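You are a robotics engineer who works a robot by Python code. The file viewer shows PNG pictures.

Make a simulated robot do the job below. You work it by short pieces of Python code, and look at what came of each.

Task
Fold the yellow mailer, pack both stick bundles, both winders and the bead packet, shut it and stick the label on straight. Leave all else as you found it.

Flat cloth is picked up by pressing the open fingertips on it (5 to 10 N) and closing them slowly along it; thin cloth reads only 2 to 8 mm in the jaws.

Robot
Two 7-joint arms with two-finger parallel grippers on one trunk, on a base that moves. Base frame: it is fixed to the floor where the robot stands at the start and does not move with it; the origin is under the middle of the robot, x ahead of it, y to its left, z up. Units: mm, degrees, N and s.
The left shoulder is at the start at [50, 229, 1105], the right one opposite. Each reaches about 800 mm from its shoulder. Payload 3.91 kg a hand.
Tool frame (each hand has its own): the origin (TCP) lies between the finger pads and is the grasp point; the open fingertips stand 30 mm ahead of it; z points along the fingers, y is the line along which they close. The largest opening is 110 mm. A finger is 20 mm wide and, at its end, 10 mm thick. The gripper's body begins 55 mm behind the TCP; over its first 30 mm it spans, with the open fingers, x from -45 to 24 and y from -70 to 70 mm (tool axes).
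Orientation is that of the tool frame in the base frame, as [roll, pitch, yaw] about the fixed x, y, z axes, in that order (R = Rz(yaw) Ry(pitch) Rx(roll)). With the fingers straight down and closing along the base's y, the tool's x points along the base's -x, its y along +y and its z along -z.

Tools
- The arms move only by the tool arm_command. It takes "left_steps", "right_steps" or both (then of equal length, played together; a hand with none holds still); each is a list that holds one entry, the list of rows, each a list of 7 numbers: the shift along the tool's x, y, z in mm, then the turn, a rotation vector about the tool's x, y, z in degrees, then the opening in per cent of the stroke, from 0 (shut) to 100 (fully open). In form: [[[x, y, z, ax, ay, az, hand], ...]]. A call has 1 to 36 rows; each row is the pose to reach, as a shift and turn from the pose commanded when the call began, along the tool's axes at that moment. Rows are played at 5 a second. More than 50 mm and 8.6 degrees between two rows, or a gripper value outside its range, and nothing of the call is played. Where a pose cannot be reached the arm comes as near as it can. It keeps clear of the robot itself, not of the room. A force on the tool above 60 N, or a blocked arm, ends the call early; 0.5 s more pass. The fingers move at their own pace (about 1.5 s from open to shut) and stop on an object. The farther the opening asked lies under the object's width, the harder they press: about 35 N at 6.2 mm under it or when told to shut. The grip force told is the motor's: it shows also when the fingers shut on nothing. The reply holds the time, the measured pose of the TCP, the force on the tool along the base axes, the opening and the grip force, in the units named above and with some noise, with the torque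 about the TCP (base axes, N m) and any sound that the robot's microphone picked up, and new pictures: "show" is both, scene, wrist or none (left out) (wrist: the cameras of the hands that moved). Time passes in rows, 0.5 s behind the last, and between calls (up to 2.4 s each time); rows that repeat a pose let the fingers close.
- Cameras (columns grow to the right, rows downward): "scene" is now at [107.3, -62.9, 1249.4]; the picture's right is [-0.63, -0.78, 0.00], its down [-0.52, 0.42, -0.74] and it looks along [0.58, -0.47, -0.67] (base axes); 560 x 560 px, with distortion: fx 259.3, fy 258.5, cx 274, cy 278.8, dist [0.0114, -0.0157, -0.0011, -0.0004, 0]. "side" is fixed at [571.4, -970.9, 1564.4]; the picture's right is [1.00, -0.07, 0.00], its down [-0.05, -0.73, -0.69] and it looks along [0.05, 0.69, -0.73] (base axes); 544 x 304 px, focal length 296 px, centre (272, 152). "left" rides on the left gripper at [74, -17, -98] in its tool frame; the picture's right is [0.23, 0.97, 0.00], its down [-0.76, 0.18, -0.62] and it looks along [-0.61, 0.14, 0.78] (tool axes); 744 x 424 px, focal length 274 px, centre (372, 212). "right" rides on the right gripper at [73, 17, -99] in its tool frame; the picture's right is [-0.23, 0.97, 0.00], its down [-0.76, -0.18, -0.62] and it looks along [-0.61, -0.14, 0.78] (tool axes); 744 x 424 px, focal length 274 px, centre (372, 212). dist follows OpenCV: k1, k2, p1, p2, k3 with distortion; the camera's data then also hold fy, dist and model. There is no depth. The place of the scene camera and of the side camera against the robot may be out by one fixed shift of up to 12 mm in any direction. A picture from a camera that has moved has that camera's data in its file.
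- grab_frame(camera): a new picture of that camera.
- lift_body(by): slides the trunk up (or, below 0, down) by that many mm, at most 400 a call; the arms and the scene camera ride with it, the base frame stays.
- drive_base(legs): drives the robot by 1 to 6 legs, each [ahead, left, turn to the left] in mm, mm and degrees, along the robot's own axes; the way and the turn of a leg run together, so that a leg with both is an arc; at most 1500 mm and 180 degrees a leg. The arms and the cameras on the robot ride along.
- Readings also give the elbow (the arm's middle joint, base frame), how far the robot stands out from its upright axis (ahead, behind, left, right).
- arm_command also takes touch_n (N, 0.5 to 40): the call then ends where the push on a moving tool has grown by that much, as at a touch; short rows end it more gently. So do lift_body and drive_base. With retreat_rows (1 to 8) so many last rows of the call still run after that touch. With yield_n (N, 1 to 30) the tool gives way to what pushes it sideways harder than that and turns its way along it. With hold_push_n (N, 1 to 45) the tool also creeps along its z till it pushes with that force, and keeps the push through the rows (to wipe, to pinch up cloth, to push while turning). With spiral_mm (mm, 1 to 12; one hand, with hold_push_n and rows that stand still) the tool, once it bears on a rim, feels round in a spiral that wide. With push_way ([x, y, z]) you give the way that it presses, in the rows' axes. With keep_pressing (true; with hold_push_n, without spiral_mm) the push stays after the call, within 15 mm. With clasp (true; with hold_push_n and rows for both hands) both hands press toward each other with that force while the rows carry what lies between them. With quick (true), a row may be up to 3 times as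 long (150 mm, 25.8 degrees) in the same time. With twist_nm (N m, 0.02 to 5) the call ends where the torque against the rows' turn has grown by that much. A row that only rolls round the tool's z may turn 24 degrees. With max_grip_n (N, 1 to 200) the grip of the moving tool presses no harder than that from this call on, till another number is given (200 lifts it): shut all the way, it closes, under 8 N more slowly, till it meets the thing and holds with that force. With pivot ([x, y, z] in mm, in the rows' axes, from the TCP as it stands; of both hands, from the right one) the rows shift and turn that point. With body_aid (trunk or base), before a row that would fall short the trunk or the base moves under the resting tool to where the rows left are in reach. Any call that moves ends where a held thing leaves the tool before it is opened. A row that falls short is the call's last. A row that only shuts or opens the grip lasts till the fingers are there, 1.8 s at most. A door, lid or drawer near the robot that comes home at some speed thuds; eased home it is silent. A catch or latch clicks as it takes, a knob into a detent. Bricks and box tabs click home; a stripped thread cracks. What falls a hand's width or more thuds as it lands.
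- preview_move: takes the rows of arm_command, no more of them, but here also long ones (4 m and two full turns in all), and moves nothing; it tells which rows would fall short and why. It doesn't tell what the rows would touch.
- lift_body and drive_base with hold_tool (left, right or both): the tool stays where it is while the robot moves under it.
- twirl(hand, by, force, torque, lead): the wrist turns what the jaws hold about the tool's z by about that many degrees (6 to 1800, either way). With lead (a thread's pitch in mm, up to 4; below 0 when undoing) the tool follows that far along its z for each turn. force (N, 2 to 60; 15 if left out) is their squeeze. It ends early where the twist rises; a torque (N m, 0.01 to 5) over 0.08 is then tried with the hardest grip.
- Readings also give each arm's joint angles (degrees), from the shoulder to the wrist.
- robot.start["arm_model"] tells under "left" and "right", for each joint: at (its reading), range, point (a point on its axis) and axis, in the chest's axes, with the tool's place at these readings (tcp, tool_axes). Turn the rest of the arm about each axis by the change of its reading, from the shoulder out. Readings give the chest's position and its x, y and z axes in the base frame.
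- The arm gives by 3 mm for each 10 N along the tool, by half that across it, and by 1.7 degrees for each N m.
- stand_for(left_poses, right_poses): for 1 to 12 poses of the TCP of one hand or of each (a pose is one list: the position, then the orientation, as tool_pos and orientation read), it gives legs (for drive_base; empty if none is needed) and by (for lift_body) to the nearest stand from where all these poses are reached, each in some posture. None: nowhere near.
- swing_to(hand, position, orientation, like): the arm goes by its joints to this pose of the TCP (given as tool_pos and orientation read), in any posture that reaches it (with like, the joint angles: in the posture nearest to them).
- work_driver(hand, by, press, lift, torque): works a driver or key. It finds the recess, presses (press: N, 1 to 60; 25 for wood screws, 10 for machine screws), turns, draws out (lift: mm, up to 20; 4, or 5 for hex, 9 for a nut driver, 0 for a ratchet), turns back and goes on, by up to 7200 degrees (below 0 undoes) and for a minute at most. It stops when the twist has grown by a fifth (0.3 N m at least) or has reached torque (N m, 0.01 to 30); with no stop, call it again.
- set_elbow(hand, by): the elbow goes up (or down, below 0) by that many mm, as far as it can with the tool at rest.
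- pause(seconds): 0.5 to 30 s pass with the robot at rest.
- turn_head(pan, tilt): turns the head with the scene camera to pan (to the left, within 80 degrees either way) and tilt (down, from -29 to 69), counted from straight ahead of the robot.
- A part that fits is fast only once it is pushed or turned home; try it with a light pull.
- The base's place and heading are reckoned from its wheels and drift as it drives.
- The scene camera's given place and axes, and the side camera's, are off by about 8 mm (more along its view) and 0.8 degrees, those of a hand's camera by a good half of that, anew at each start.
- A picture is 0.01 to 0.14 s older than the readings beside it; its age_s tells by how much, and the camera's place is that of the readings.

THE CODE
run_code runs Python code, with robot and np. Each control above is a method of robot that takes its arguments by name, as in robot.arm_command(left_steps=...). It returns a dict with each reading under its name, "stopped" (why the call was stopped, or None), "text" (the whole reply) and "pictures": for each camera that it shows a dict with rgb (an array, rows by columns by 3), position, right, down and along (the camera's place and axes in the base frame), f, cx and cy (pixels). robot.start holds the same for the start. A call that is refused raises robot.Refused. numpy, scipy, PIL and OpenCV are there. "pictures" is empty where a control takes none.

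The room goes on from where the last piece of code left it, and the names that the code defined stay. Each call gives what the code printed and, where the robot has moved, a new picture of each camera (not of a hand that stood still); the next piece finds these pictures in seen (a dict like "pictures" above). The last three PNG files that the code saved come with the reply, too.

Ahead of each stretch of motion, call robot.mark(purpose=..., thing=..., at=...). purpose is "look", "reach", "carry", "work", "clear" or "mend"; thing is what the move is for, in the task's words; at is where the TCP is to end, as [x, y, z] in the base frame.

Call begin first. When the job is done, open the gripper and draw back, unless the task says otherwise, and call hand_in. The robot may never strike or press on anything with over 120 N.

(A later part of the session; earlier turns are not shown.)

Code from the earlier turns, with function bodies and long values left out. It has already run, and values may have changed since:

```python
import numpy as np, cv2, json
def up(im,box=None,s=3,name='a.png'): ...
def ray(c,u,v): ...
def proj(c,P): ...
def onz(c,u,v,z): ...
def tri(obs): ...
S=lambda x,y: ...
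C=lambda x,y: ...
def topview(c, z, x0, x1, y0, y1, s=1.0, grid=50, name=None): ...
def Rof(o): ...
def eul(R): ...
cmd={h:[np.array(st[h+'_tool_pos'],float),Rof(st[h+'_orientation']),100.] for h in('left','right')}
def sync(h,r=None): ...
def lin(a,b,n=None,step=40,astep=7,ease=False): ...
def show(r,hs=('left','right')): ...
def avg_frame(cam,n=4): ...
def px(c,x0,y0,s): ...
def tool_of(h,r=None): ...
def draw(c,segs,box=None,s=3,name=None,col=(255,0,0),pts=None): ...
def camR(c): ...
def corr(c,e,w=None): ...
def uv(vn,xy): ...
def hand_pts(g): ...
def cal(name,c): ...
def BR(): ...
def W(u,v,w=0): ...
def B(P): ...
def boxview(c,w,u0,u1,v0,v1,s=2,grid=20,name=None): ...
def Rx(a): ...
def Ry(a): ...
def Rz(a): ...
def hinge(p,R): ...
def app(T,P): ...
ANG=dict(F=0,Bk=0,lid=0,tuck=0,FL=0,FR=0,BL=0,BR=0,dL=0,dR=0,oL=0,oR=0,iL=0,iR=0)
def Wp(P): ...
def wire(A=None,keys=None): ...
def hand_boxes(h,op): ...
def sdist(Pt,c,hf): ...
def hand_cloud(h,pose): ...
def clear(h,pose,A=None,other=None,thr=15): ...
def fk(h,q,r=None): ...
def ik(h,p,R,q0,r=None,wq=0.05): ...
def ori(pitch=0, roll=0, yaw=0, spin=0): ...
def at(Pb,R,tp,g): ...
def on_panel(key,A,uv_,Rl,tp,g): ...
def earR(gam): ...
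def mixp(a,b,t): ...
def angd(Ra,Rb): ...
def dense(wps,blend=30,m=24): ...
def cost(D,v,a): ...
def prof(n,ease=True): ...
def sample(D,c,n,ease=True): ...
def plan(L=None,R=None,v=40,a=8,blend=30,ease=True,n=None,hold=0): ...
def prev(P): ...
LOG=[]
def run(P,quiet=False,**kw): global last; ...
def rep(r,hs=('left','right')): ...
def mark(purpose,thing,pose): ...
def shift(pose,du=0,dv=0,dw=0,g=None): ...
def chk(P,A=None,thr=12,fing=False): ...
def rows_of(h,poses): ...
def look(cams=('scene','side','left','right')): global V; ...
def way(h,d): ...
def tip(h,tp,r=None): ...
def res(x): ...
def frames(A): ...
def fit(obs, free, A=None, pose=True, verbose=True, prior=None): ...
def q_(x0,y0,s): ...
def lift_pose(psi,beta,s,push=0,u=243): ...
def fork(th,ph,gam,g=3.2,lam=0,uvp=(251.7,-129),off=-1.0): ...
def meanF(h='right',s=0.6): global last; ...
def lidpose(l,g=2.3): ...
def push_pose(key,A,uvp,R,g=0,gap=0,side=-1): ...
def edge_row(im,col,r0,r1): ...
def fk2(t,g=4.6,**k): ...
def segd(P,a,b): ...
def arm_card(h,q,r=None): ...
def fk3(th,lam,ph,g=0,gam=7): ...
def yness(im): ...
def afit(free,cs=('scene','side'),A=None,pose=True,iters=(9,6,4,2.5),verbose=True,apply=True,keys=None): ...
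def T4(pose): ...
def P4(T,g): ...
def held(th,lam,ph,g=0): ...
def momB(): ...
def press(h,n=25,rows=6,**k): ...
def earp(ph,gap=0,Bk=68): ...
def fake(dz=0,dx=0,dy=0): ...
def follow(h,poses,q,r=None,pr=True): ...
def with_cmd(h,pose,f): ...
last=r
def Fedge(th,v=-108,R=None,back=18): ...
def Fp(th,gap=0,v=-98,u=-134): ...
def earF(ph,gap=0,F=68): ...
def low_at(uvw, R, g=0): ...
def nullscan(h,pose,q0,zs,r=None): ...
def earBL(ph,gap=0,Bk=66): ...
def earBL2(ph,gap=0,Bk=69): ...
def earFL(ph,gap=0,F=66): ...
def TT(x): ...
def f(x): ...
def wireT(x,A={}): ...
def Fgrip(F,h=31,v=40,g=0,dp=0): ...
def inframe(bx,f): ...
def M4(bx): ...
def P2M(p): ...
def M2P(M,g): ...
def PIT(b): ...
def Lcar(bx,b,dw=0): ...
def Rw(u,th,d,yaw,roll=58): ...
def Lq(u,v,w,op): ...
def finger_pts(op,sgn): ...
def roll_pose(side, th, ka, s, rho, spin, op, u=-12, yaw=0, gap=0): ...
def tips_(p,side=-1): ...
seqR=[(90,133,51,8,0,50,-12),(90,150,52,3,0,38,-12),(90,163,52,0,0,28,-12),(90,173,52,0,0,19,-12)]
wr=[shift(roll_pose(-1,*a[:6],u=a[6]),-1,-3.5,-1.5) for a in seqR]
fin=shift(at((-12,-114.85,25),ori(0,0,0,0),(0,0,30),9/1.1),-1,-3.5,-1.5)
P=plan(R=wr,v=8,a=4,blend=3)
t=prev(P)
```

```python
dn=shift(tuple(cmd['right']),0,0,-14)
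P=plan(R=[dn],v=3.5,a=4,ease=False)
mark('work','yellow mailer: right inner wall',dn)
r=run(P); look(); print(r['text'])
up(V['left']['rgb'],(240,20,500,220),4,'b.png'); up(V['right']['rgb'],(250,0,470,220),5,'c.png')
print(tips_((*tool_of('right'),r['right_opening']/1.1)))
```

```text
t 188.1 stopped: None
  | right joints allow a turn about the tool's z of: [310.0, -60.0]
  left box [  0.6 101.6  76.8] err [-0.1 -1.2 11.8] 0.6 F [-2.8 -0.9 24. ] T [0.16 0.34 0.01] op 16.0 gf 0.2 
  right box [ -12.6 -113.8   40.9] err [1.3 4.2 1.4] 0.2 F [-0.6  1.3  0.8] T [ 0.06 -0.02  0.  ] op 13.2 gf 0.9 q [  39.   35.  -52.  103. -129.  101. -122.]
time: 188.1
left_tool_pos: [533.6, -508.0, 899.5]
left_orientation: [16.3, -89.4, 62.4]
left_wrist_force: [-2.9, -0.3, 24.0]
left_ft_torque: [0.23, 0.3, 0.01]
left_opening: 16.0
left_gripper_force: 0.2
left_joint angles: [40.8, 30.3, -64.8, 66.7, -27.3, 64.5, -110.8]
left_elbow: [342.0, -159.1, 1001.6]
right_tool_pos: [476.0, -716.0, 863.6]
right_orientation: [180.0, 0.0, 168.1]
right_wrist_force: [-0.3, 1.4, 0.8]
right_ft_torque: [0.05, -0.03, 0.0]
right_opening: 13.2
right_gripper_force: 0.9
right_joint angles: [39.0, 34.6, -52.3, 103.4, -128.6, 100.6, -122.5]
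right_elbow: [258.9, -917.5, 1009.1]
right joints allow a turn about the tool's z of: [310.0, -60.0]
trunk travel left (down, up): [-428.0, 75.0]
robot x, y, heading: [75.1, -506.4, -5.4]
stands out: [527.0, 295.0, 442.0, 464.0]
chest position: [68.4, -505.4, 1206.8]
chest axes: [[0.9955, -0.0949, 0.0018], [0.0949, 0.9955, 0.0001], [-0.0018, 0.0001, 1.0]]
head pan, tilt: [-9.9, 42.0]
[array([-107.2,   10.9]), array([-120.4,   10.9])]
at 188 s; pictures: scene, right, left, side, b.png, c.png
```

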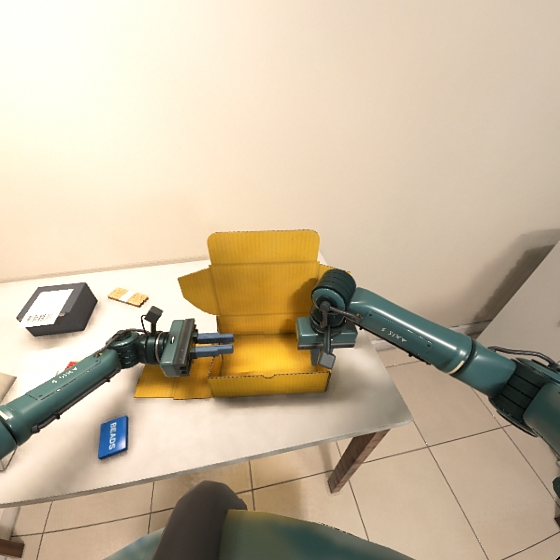

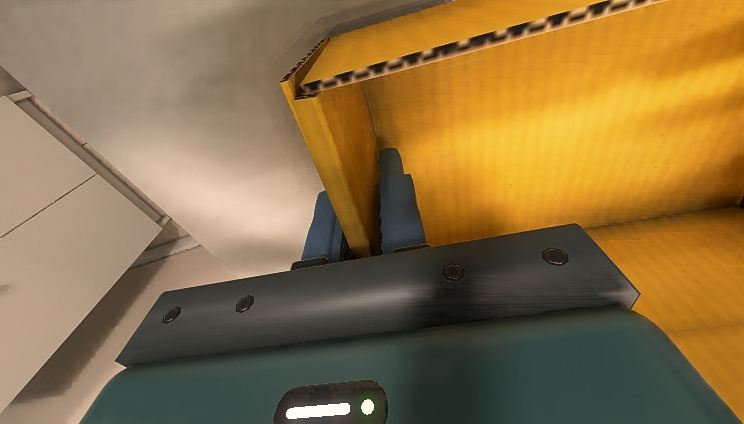

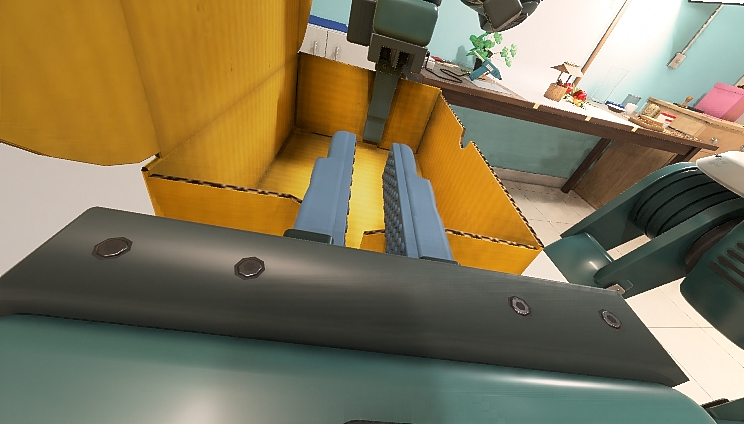

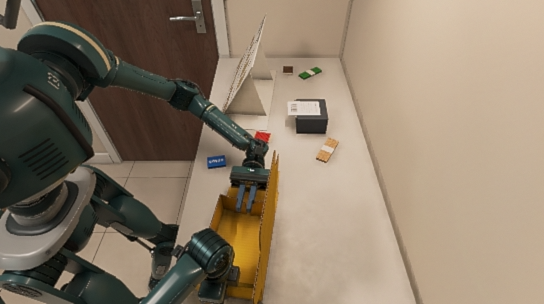

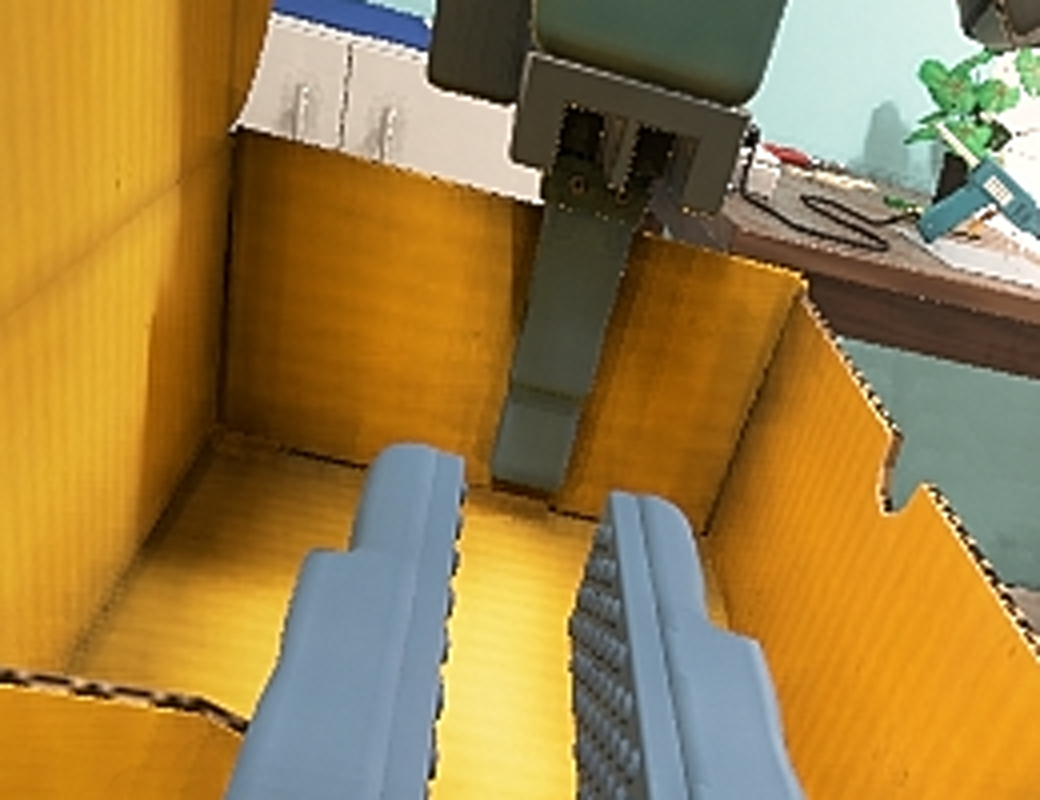

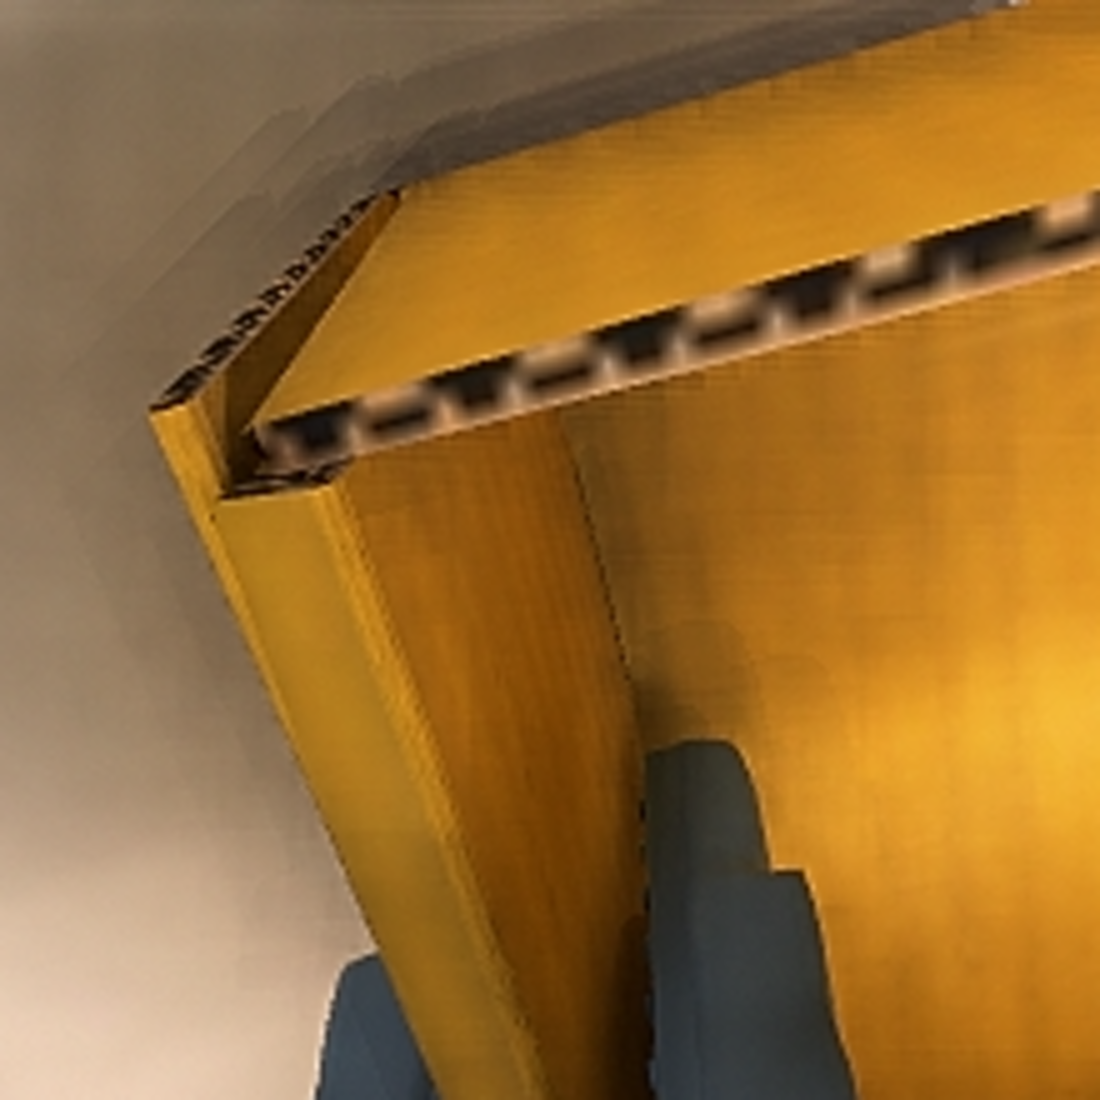

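```python
c_=tuple(cmd['right']); cs=(c_[0],c_[1],0)
dn=shift(cs,0,0,-19)
PR=[cs]+[mixp(cs,dn,t_) for t_ in (.2,.4,.6,.8,1)]
mark('work','yellow mailer: right inner wall',dn)
r=run({'right':PR},max_grip_n=15); look(); print(r['text'])
up(V['left']['rgb'],(240,20,500,220),4,'b.png'); up(V['right']['rgb'],(250,0,470,220),5,'c.png')
print(tips_((*tool_of('right'),r['right_opening']/1.1)))
```

```text
t 190.2 stopped: None
  | right joints allow a turn about the tool's z of: [320.0, -50.0]
  left box [  0.7 101.7  76.8] err [-0.  -1.  11.8] 0.5 F [ 0.9 -0.7 21.6] T [0.17 0.28 0.01] op 15.7 gf 0.0 
  right box [ -11.5 -115.9   29.2] err [2.5 2.1 8.7] 0.5 F [-2.4 -4.9 17.7] T [-0.02 -0.02  0.02] op 9.4 gf 13.5 q [  38.   34.  -53.  102. -130.   99. -123.]
time: 190.2
left_tool_pos: [533.7, -507.9, 899.5]
left_orientation: [1.4, -89.5, 77.3]
left_wrist_force: [0.7, -0.9, 21.6]
left_ft_torque: [0.22, 0.24, 0.01]
left_opening: 15.7
left_gripper_force: 0.0
left_joint angles: [40.9, 30.2, -64.7, 66.4, -27.3, 64.6, -110.9]
left_elbow: [340.8, -161.3, 1006.6]
right_tool_pos: [476.7, -718.3, 851.9]
right_orientation: [-180.0, 0.4, 168.2]
right_wrist_force: [-3.4, -4.3, 17.7]
right_ft_torque: [-0.02, -0.02, 0.02]
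right_opening: 9.4
right_gripper_force: 13.5
right_joint angles: [38.5, 34.5, -53.1, 102.1, -129.5, 98.8, -123.2]
right_elbow: [254.7, -917.3, 1006.6]
right joints allow a turn about the tool's z of: [320.0, -50.0]
trunk travel left (down, up): [-428.0, 75.0]
robot x, y, heading: [75.1, -506.5, -5.5]
stands out: [527.0, 295.0, 441.0, 464.0]
chest position: [67.2, -505.4, 1207.7]
chest axes: [[0.9955, -0.0952, 0.0031], [0.0952, 0.9955, 0.0001], [-0.0031, 0.0002, 1.0]]
head pan, tilt: [-9.9, 42.0]
[array([-111.2,   -0.8]), array([-120.6,   -0.8])]
at 190 s; pictures: scene, right, left, side, b.png, c.png
```

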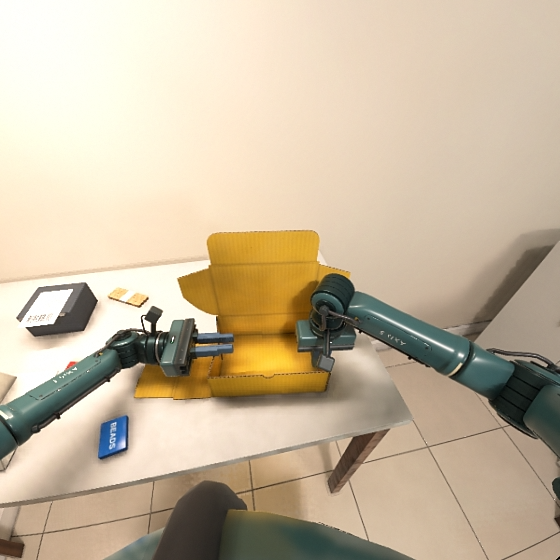

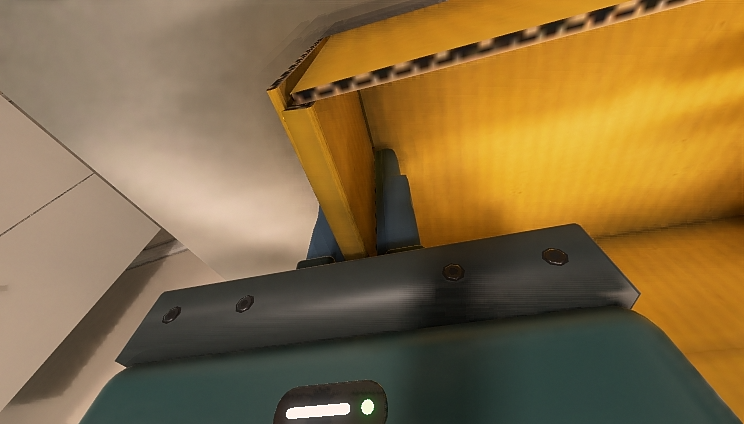

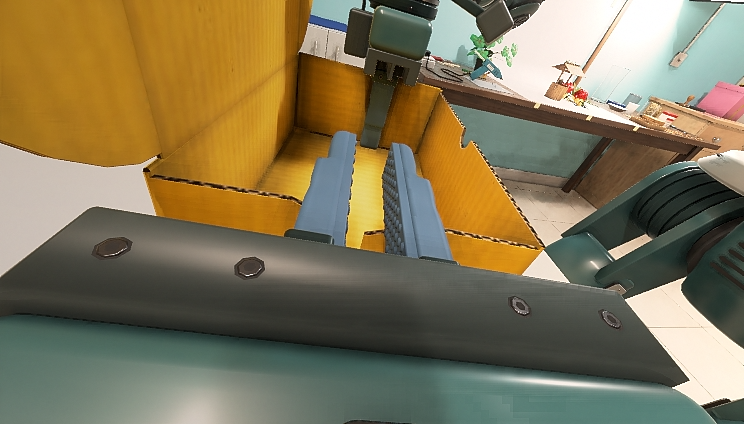

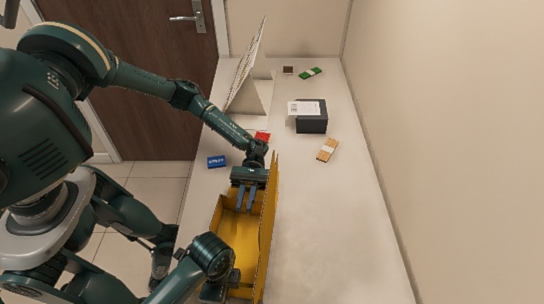

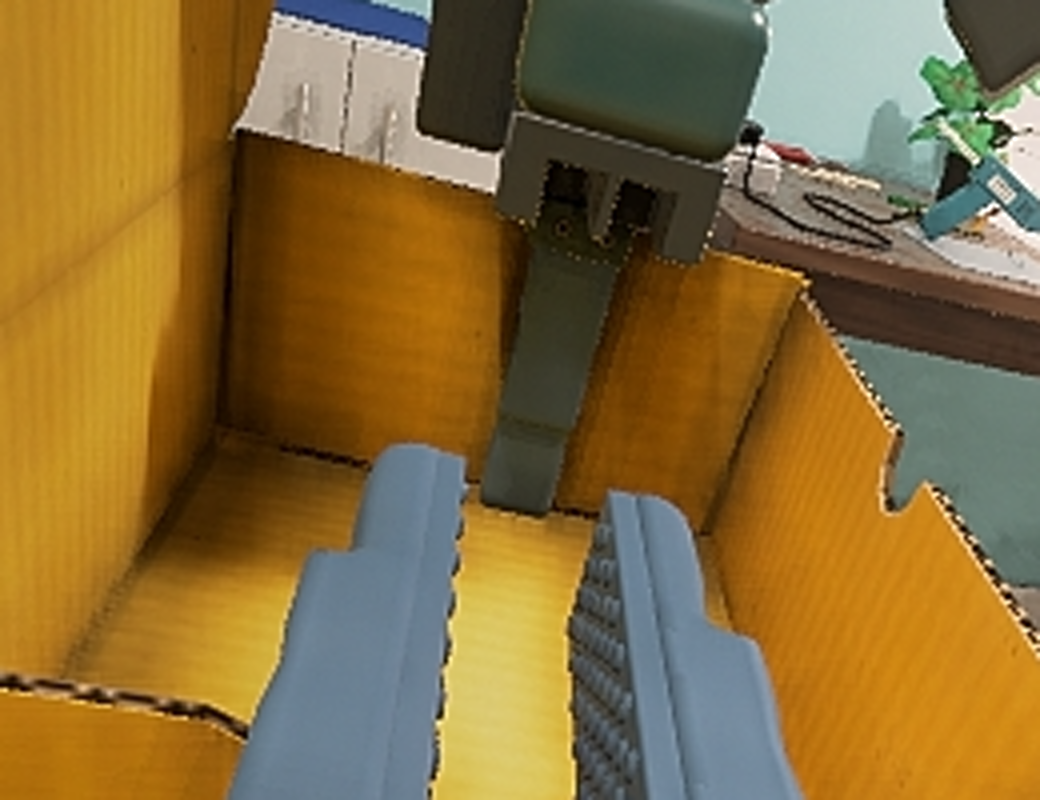

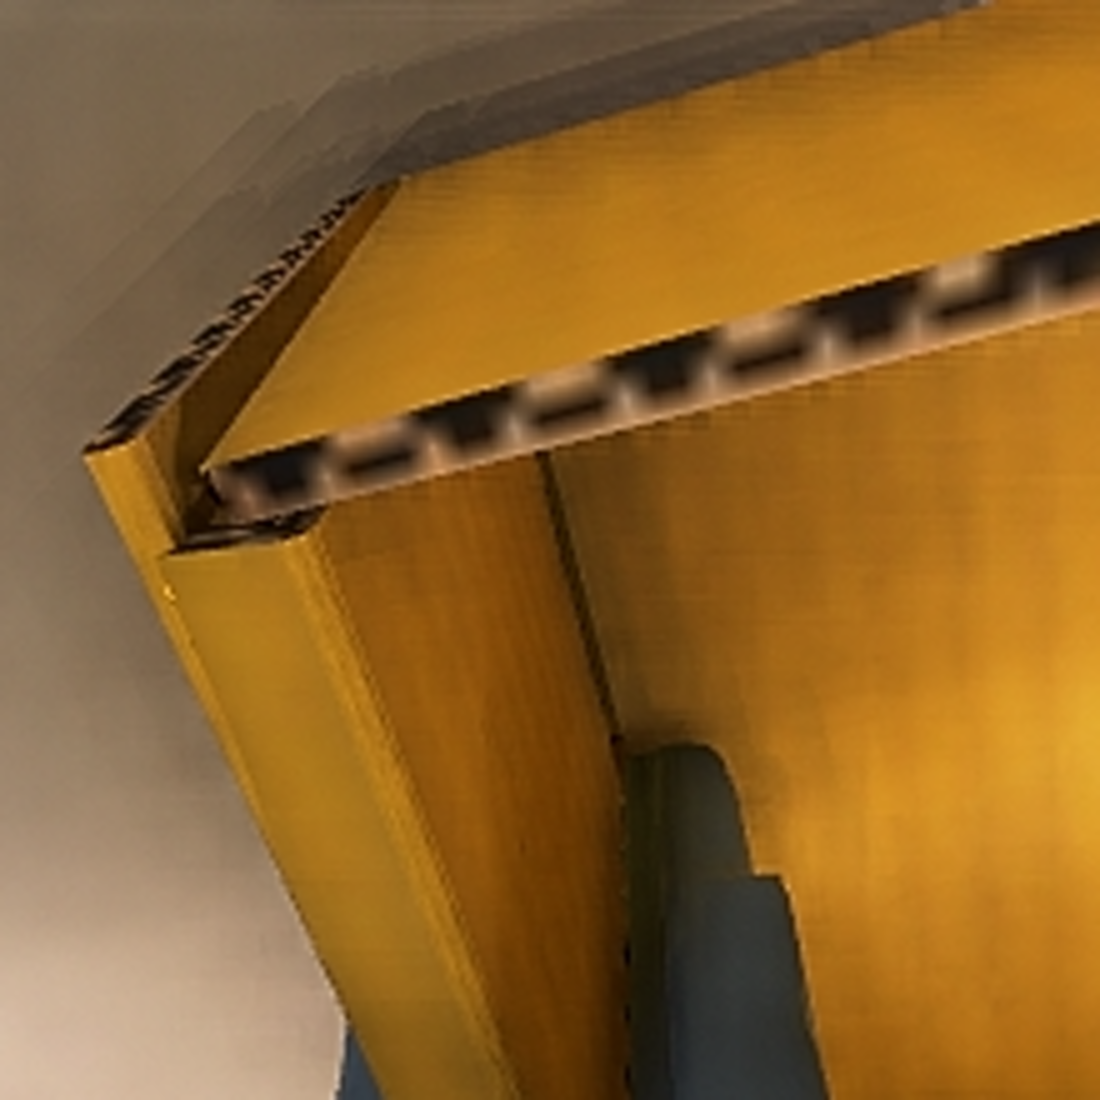

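```python
print(set(k for r_ in LOG for k in r_.keys()))
for r_ in LOG:
    for l in r_['text'].split('\n'):
        if any(w in l.lower() for w in('sound','heard','click','thud','micro')): print(r_['time'],l)
def avg(cam,n=8):
    return np.mean([robot.grab_frame(camera=cam)['pictures'][cam]['rgb'].astype(np.float32) for i in range(n)],0)
aL=avg('left'); aR=avg('right')
g=lambda a:np.clip((a/255)**0.7*255,0,255).astype(np.uint8)
up(g(aL),(285,110,425,165),9,'a.png'); up(g(aR),(330,70,420,180),9,'b.png')
```

```text
{'left_tool_pos', 'right_tool_pos', 'left_elbow', "right joints allow a turn about the tool's z of", 'right_mean force', 'right_elbow', "left joints allow a turn about the tool's z of", 'left_wrist_force', 'right_gripper_force', 'trunk travel left (down, up)', 'right_ft_torque', 'right_wrist_force', 'chest axes', 'stopped in row 7 (right hand)', 'robot x, y, heading', 'text', 'left_orientation', 'left_gripper_force', 'head pan, tilt', 'stopped in row 9 (right hand)', 'pictures', 'chest position', 'stands out', 'time', 'right_orientation', 'stopped in row 3 (right hand)', 'stopped in row 5 (left hand)', 'stopped', 'stopped in row 8 (right hand)', 'right_opening', 'left_ft_torque', 'left_mean force', 'left_opening', 'right_joint angles', 'left_still pressing with', 'left_joint angles'}
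at 190 s; pictures: a.png, b.png
```

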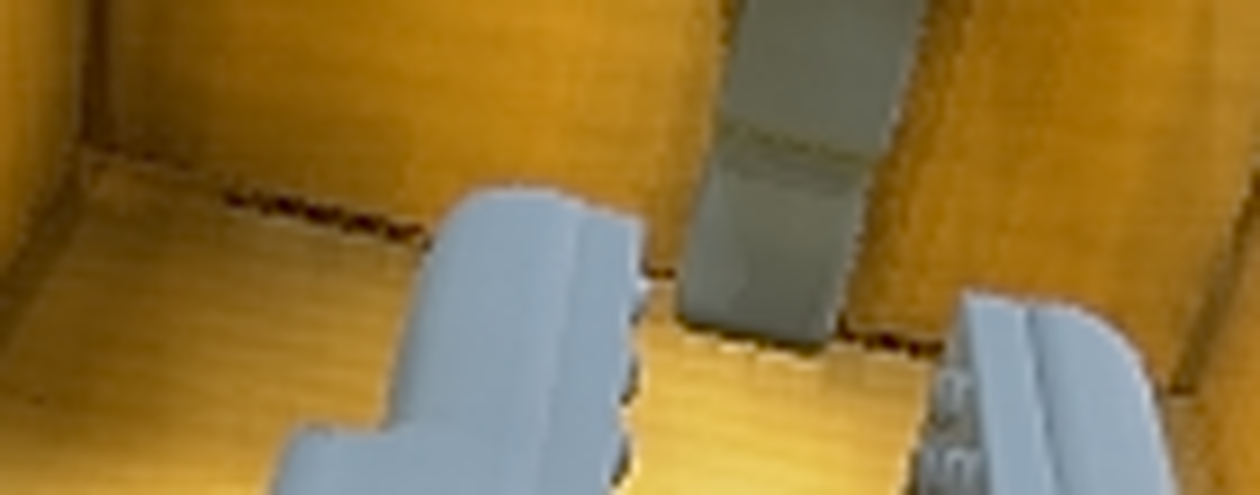

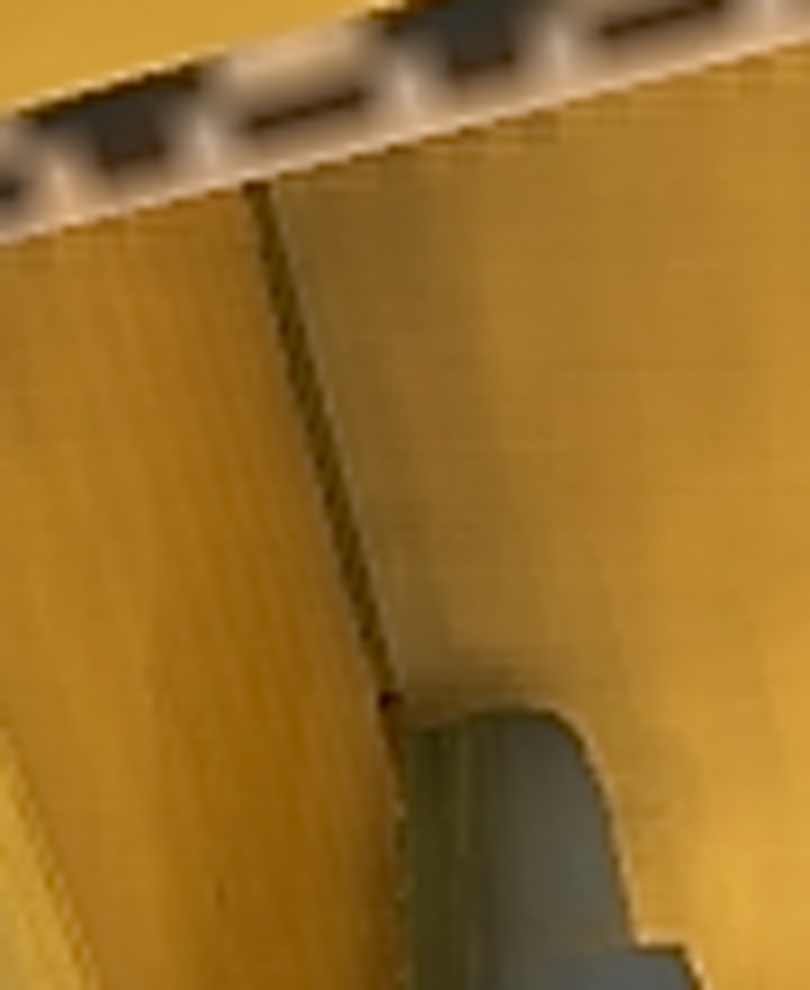

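```python
pR,RR=tool_of('right')
Rv=ori(0,0,0,0); offR=np.array([-1.5,-3,-1])
a0=at(np.array([-12,-114,4])+offR,Rv,(0,0,30),20)
a1=at(np.array([-10,-113,62])+offR,Rv,(0,0,30),20)
PR=[(cmd['right'][0]+[0,0,7],cmd['right'][1],10),a0]+with_cmd('right',a0,lambda:plan(R=[a1],v=22)['right'])
mark('work','yellow mailer: right inner wall',a1)
r=run({'right':PR}); look(); print([l for l in r['text'].split('\n') if 'sound' in l or 'click' in l or 'heard' in l])
aL=avg('left',5); aR=avg('right',5)
up(g(aL),(285,110,425,165),9,'a.png'); up(g(aR),(270,40,450,220),6,'b.png')
print(tips_((*tool_of('right'),r['right_opening']/1.1)))
```

```text
t 191.8 stopped: None
  | right joints allow a turn about the tool's z of: [300.0, -60.0]
  left box [  1.  101.3  76.6] err [ 0.3 -1.5 11.6] 0.4 F [-0.9 -0.7 22.3] T [0.17 0.23 0.05] op 15.8 gf 0.0 
  right box [ -11.  -112.    92.6] err [0.5 4.  1.6] 0.2 F [1.1 2.3 0.4] T [ 0.02 -0.02 -0.03] op 22.4 gf 0.4 q [  49.   38.  -57.  107. -119.  103. -117.]
[]
[array([-100.8,   62.6]), array([-123.2,   62.6])]
at 192 s; pictures: scene, right, side, a.png, b.png
```

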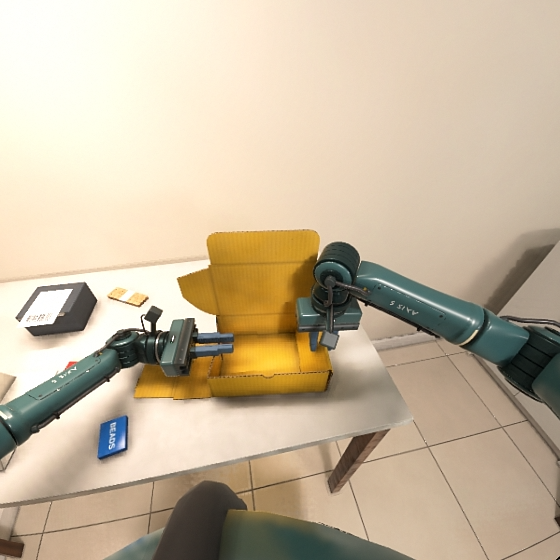

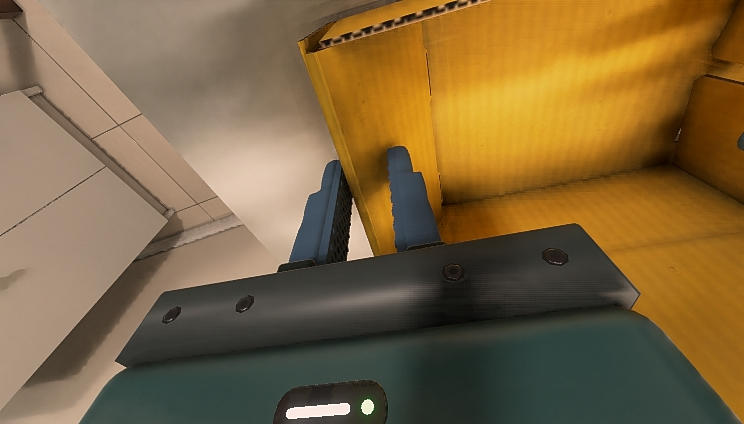

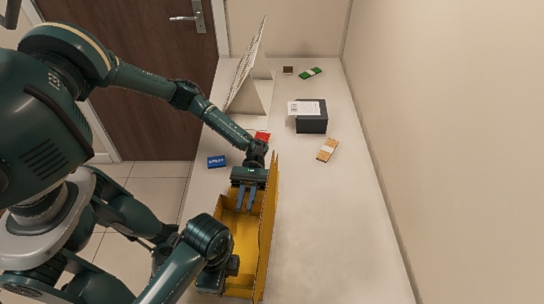

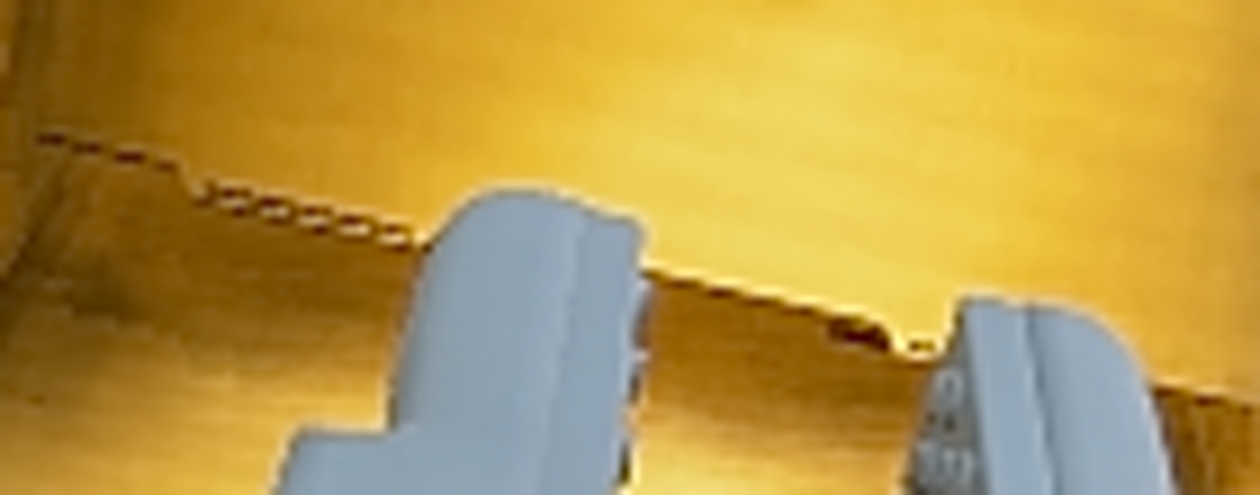

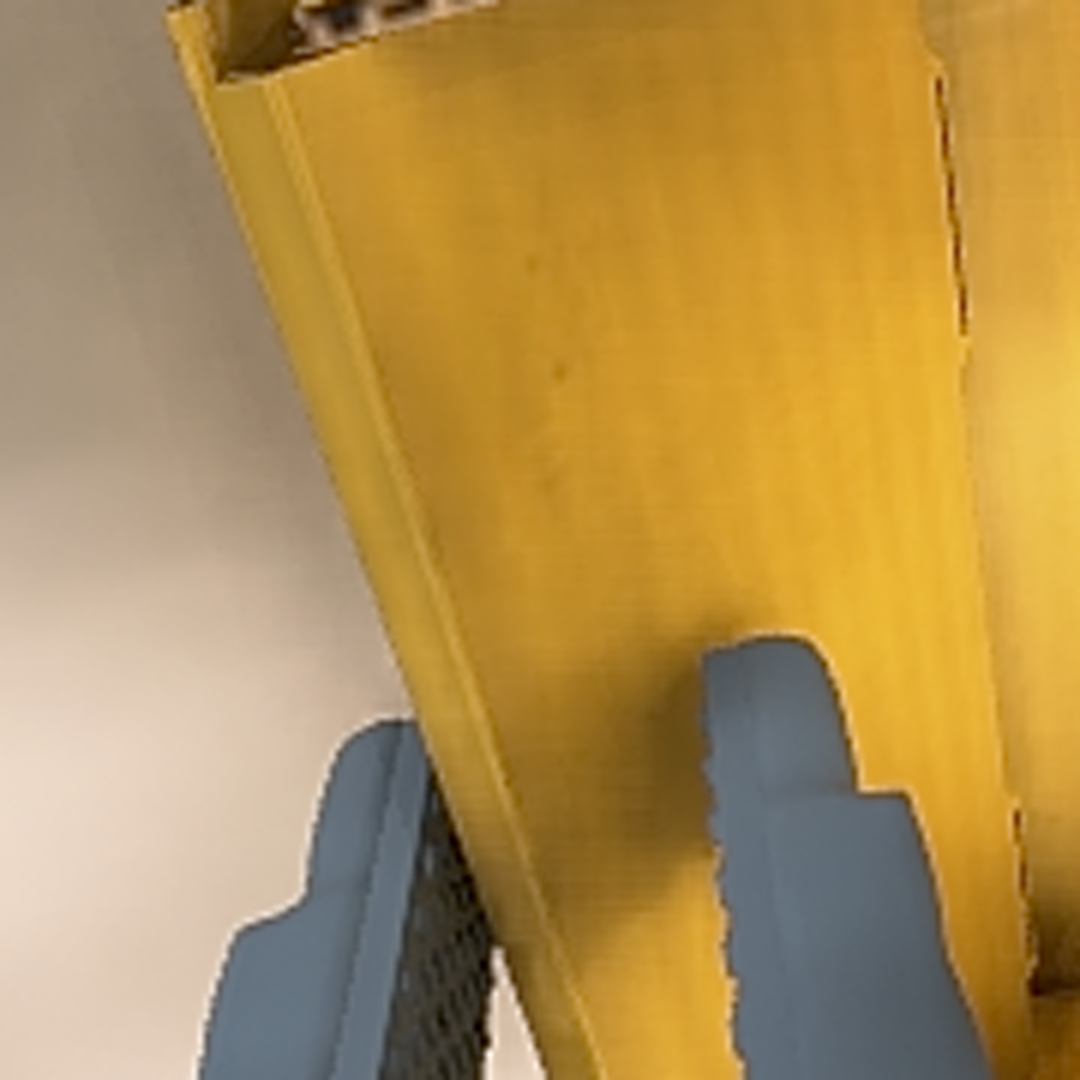

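```python
def seat(side,u,w,p,g,off): return at(np.array([u,side*114.85,w])+off,ori(p,0,0,0),(0,0,30),g)
offR=np.array([-1,-3,-1])
s1=shift(seat(-1,6,42,14,20,offR),0,2,0); s2=shift(seat(-1,26,25,29,17,offR),0,1,0); s3=seat(-1,27,23,29,0,offR); s4=seat(-1,27,14,29,0,offR)
for p in(s1,s2,s3,s4):
    print(clear('right',p,dict(oR=90,iR=178),tuple(cmd['left']),10))
    print('  rail',B(p[0]+p[1]@[24,0,-55]).round(),'cam',[B(p[0]+p[1]@np.array(c)).round().tolist() for c in((73,17,-99),(89,17,-86),(57,17,-112))])
P=plan(R=[s1,s2],v=14,a=5); P['right']+=[s3]; prev(P)
up(V['left']['rgb'],(300,0,500,160),6,'a.png'); up(V['scene']['rgb'],(270,250,380,400),7,'b.png'); up(V['side']['rgb'],(160,220,280,304),9,'c.png')
```

```text
[]
  rail [ -39. -116.  118.] cam [[-97.0, -99.0, 149.0], [-109.0, -99.0, 132.0], [-85.0, -99.0, 165.0]]
['g+1/sR 4', 'body/sR 10', 'f+1/iR 2', 'g+1/iR 3', 'body/iR 10']
  rail [ -37. -117.   87.] cam [[-101.0, -100.0, 101.0], [-109.0, -100.0, 82.0], [-94.0, -100.0, 121.0]]
['f-1/BR 2', 'g-1/BR 2', 'f+1/BR -2', 'g+1/BR -2', 'g-1/FR 2', 'g+1/FR -1', 'f-1/oR -0', 'g-1/oR -0', 'f+1/oR 0', 'g+1/oR 0', 'body/oR 8', 'g-1/sR -0', 'g+1/sR -6', 'body/sR 8', 'f+1/iR -3', 'g+1/iR -7', 'body/iR 8']
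  rail [ -36. -118.   85.] cam [[-100.0, -101.0, 99.0], [-108.0, -101.0, 80.0], [-93.0, -101.0, 119.0]]
['cam/F 10', 'f-1/BR 2', 'g-1/BR 2', 'f+1/BR -2', 'g+1/BR -2', 'g-1/FR 2', 'g+1/FR -2', 'body/FR 5', 'f-1/oR -0', 'g-1/oR -0', 'f+1/oR 0', 'g+1/oR 0', 'body/oR 0', 'cam/oR 9', 'g-1/sR -0', 'g+1/sR -6', 'body/sR -0', 'f+1/iR -2', 'g+1/iR -7', 'body/iR -0']
  rail [ -36. -118.   76.] cam [[-100.0, -101.0, 90.0], [-108.0, -101.0, 71.0], [-93.0, -101.0, 110.0]]
9 rows: every row is in reach
at 192 s; pictures: scene, side, a.png, b.png, c.png
```

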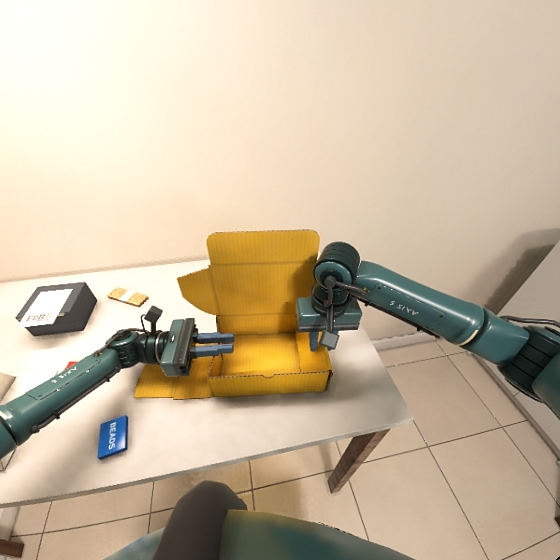

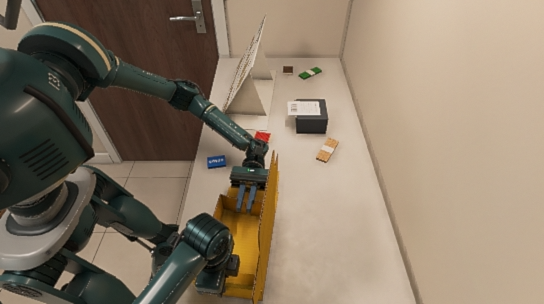

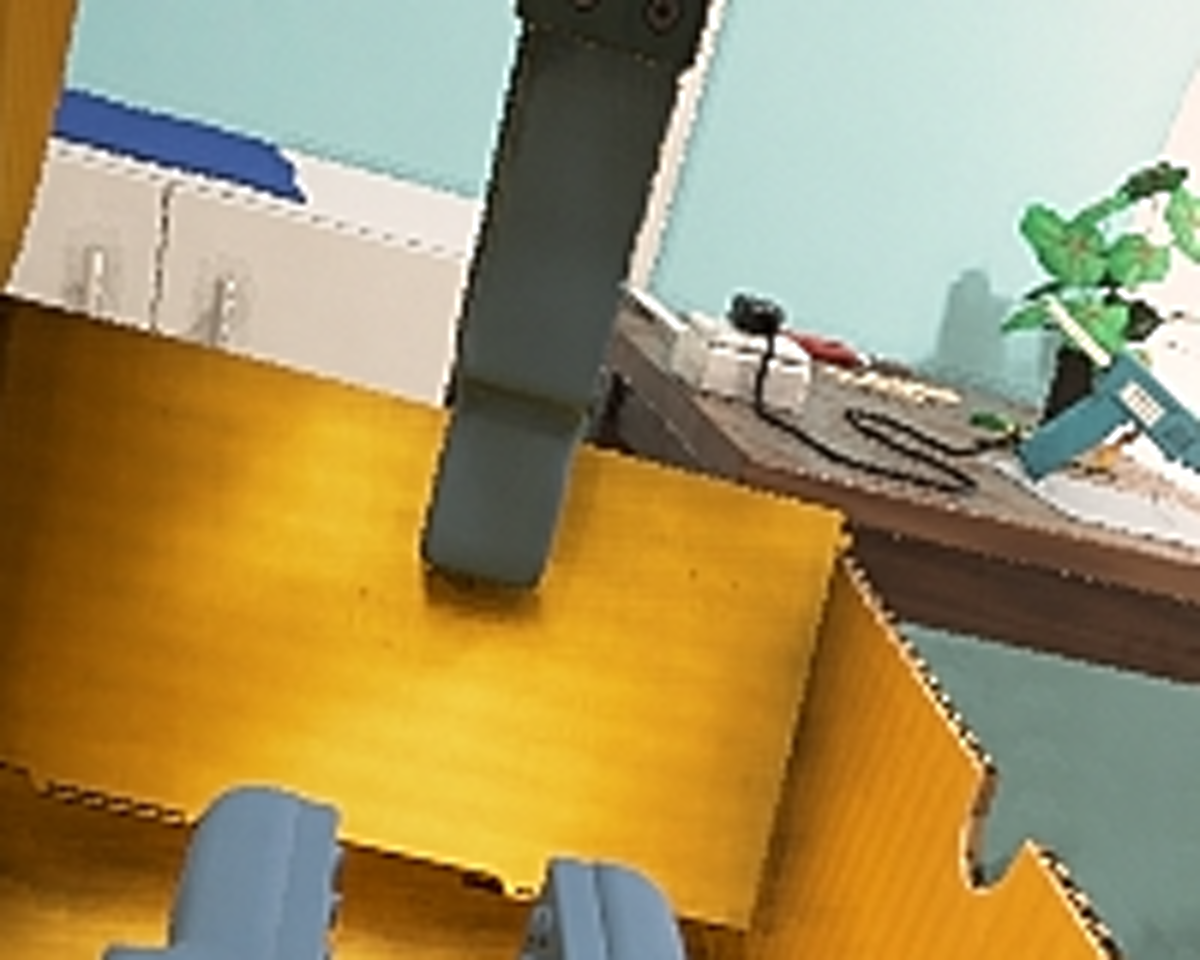

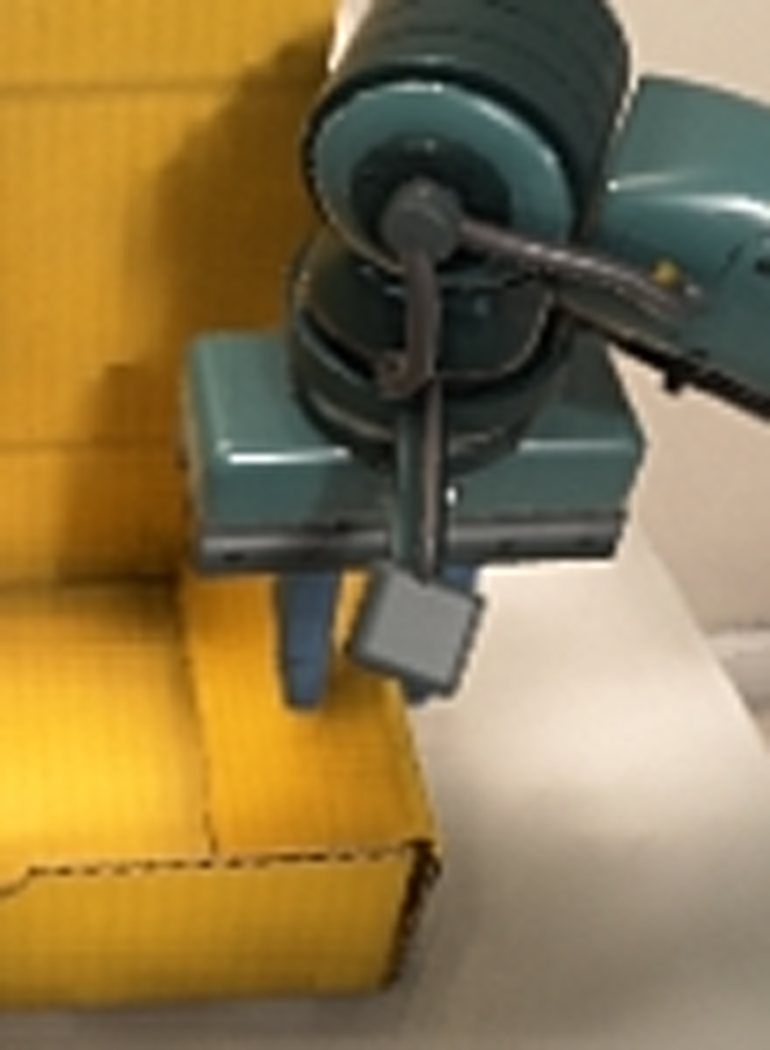

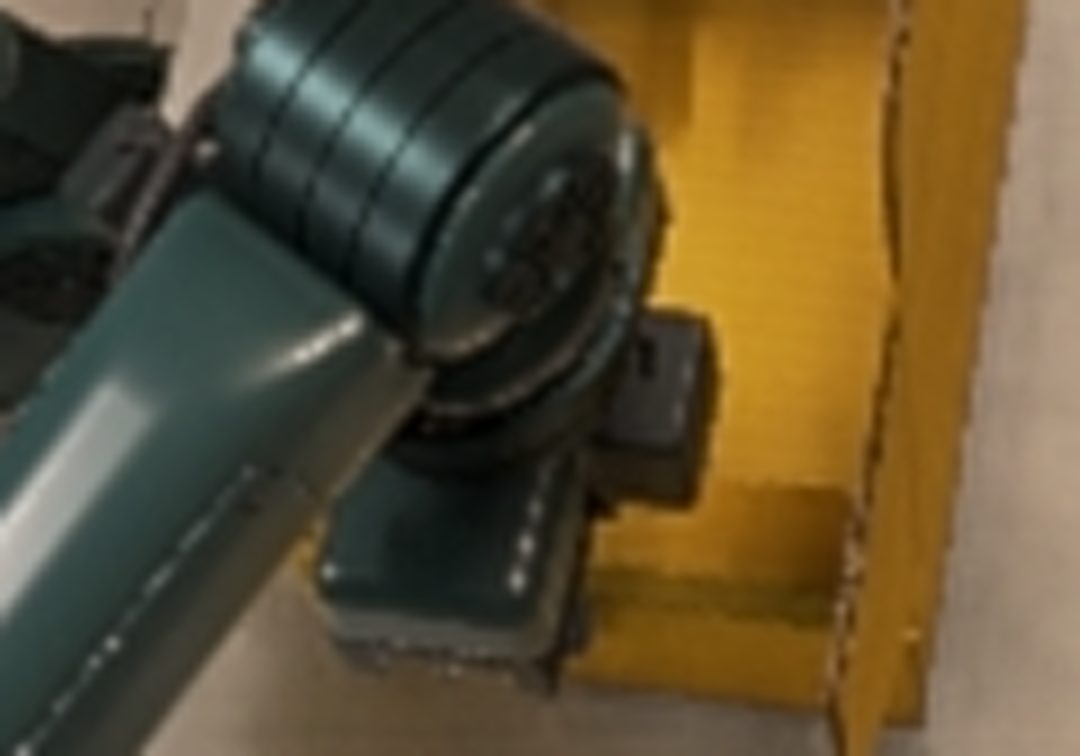

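```python
mark('mend','yellow mailer: right inner wall',s4)
r=run(P,max_grip_n=8)
print(tips_((*tool_of('right'),r['right_opening']/1.1)),tip('right',(24,0,-55)))
def snd(r): print('SOUND:',[l for l in r['text'].split('\n') if any(w in l.lower() for w in('sound','click','heard','crack','thud'))])
snd(r)
if not r['stopped']:
    dn=shift(tuple(cmd['right']),0,0,-10)
    r=run({'right':[mixp(tuple(cmd['right']),dn,t_) for t_ in(.5,1,1,1,1,1,1)]},hold_push_n=32,push_way=way('right',(0,0,-1))); snd(r)
    print(r['text'][:700])
look()
aL=avg('left',5); aR=avg('right',3)
up(g(aL),(285,110,425,165),9,'a.png'); up(V['left']['rgb'],(240,0,500,200),4,'b.png')
print(tips_((*tool_of('right'),r['right_opening']/1.1)),tip('right',(24,0,-55)))
```

```text
t 194.1 stopped: None
  | right joints allow a turn about the tool's z of: [300.0, -110.0]
  left box [  0.9 101.6  76.6] err [ 0.2 -1.2 11.6] 0.6 F [ 0.5 -1.  22.1] T [0.14 0.24 0.  ] op 15.8 gf 0.1 
  right box [  12.  -115.    48.7] err [0.6 2.8 0.5] 0.4 F [-0.9  1.8  0.8] T [0.05 0.01 0.01] op 11.8 gf 1.0 q [  41.   43.  -66.  116. -153.   83. -109.]
[array([-108.9,   22.5]), array([-120.7,   22.5])] [ -35.7 -115.5   85.1]
SOUND: []
t 195.7 stopped: None
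  | left_mean force: [2.61, -1.63, 20.21]
  | right_mean force: [-5.02, -4.54, 28.72]
  | right joints allow a turn about the tool's z of: [290.0, -110.0]
  left box [  0.8 101.7  76.6] err [ 0.1 -1.  11.6] 0.7 F [ 3.6 -1.  19.5] T [ 0.12  0.2  -0.05] op 15.4 gf 0.0 
  right box [  12.8 -114.3   39.2] err [0. 0. 0.] 0.0 F [-4.6 -6.2 32.5] T [-0.15  0.82 -0.02] op 9.2 gf 6.5 q [  40.   43.  -66.  114. -153.   82. -109.]
SOUND: []
time: 195.7
left_tool_pos: [533.8, -507.9, 899.3]
left_orientation: [-18.2, -89.5, 97.3]
left_wrist_force: [3.3, -1.7, 19.5]
left_mean force: [2.61, -1.63, 20.21]
left_ft_torque: [0.16, 0.17, -0.05]
left_opening: 15.4
left_gripper_force: 0.0
left_joint angles: [40.9, 30.2, -64.7, 66.4, -27.3, 64.5, -111.0]
left_elbow: [342.0, -160.8, 1005.3]
right_tool_pos: [500.8, -721.7, 861.9]
right_orientation: [179.7, 28.6, 167.9]
right_wrist_force: [-5.8, -5.1, 32.5]
right_mean force: [-5.02, -4.54, 28.72]
right_ft_torque: [0.02, 0.83, -0.02]
right_opening: 9.2
right_gripper_force: 6.5
right_joint angles: [40.4, 42.6, -66.3, 114.2, -153.4, 82.3, -108.9]
right_elbow: [238.5, -948.8, 1031.2]
right joints
[array([-109.5,   12.9]), array([-118.7,   12.8])] [ -34.6 -114.4   76. ]
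at 196 s; pictures: scene, right, left, side, a.png, b.png
```

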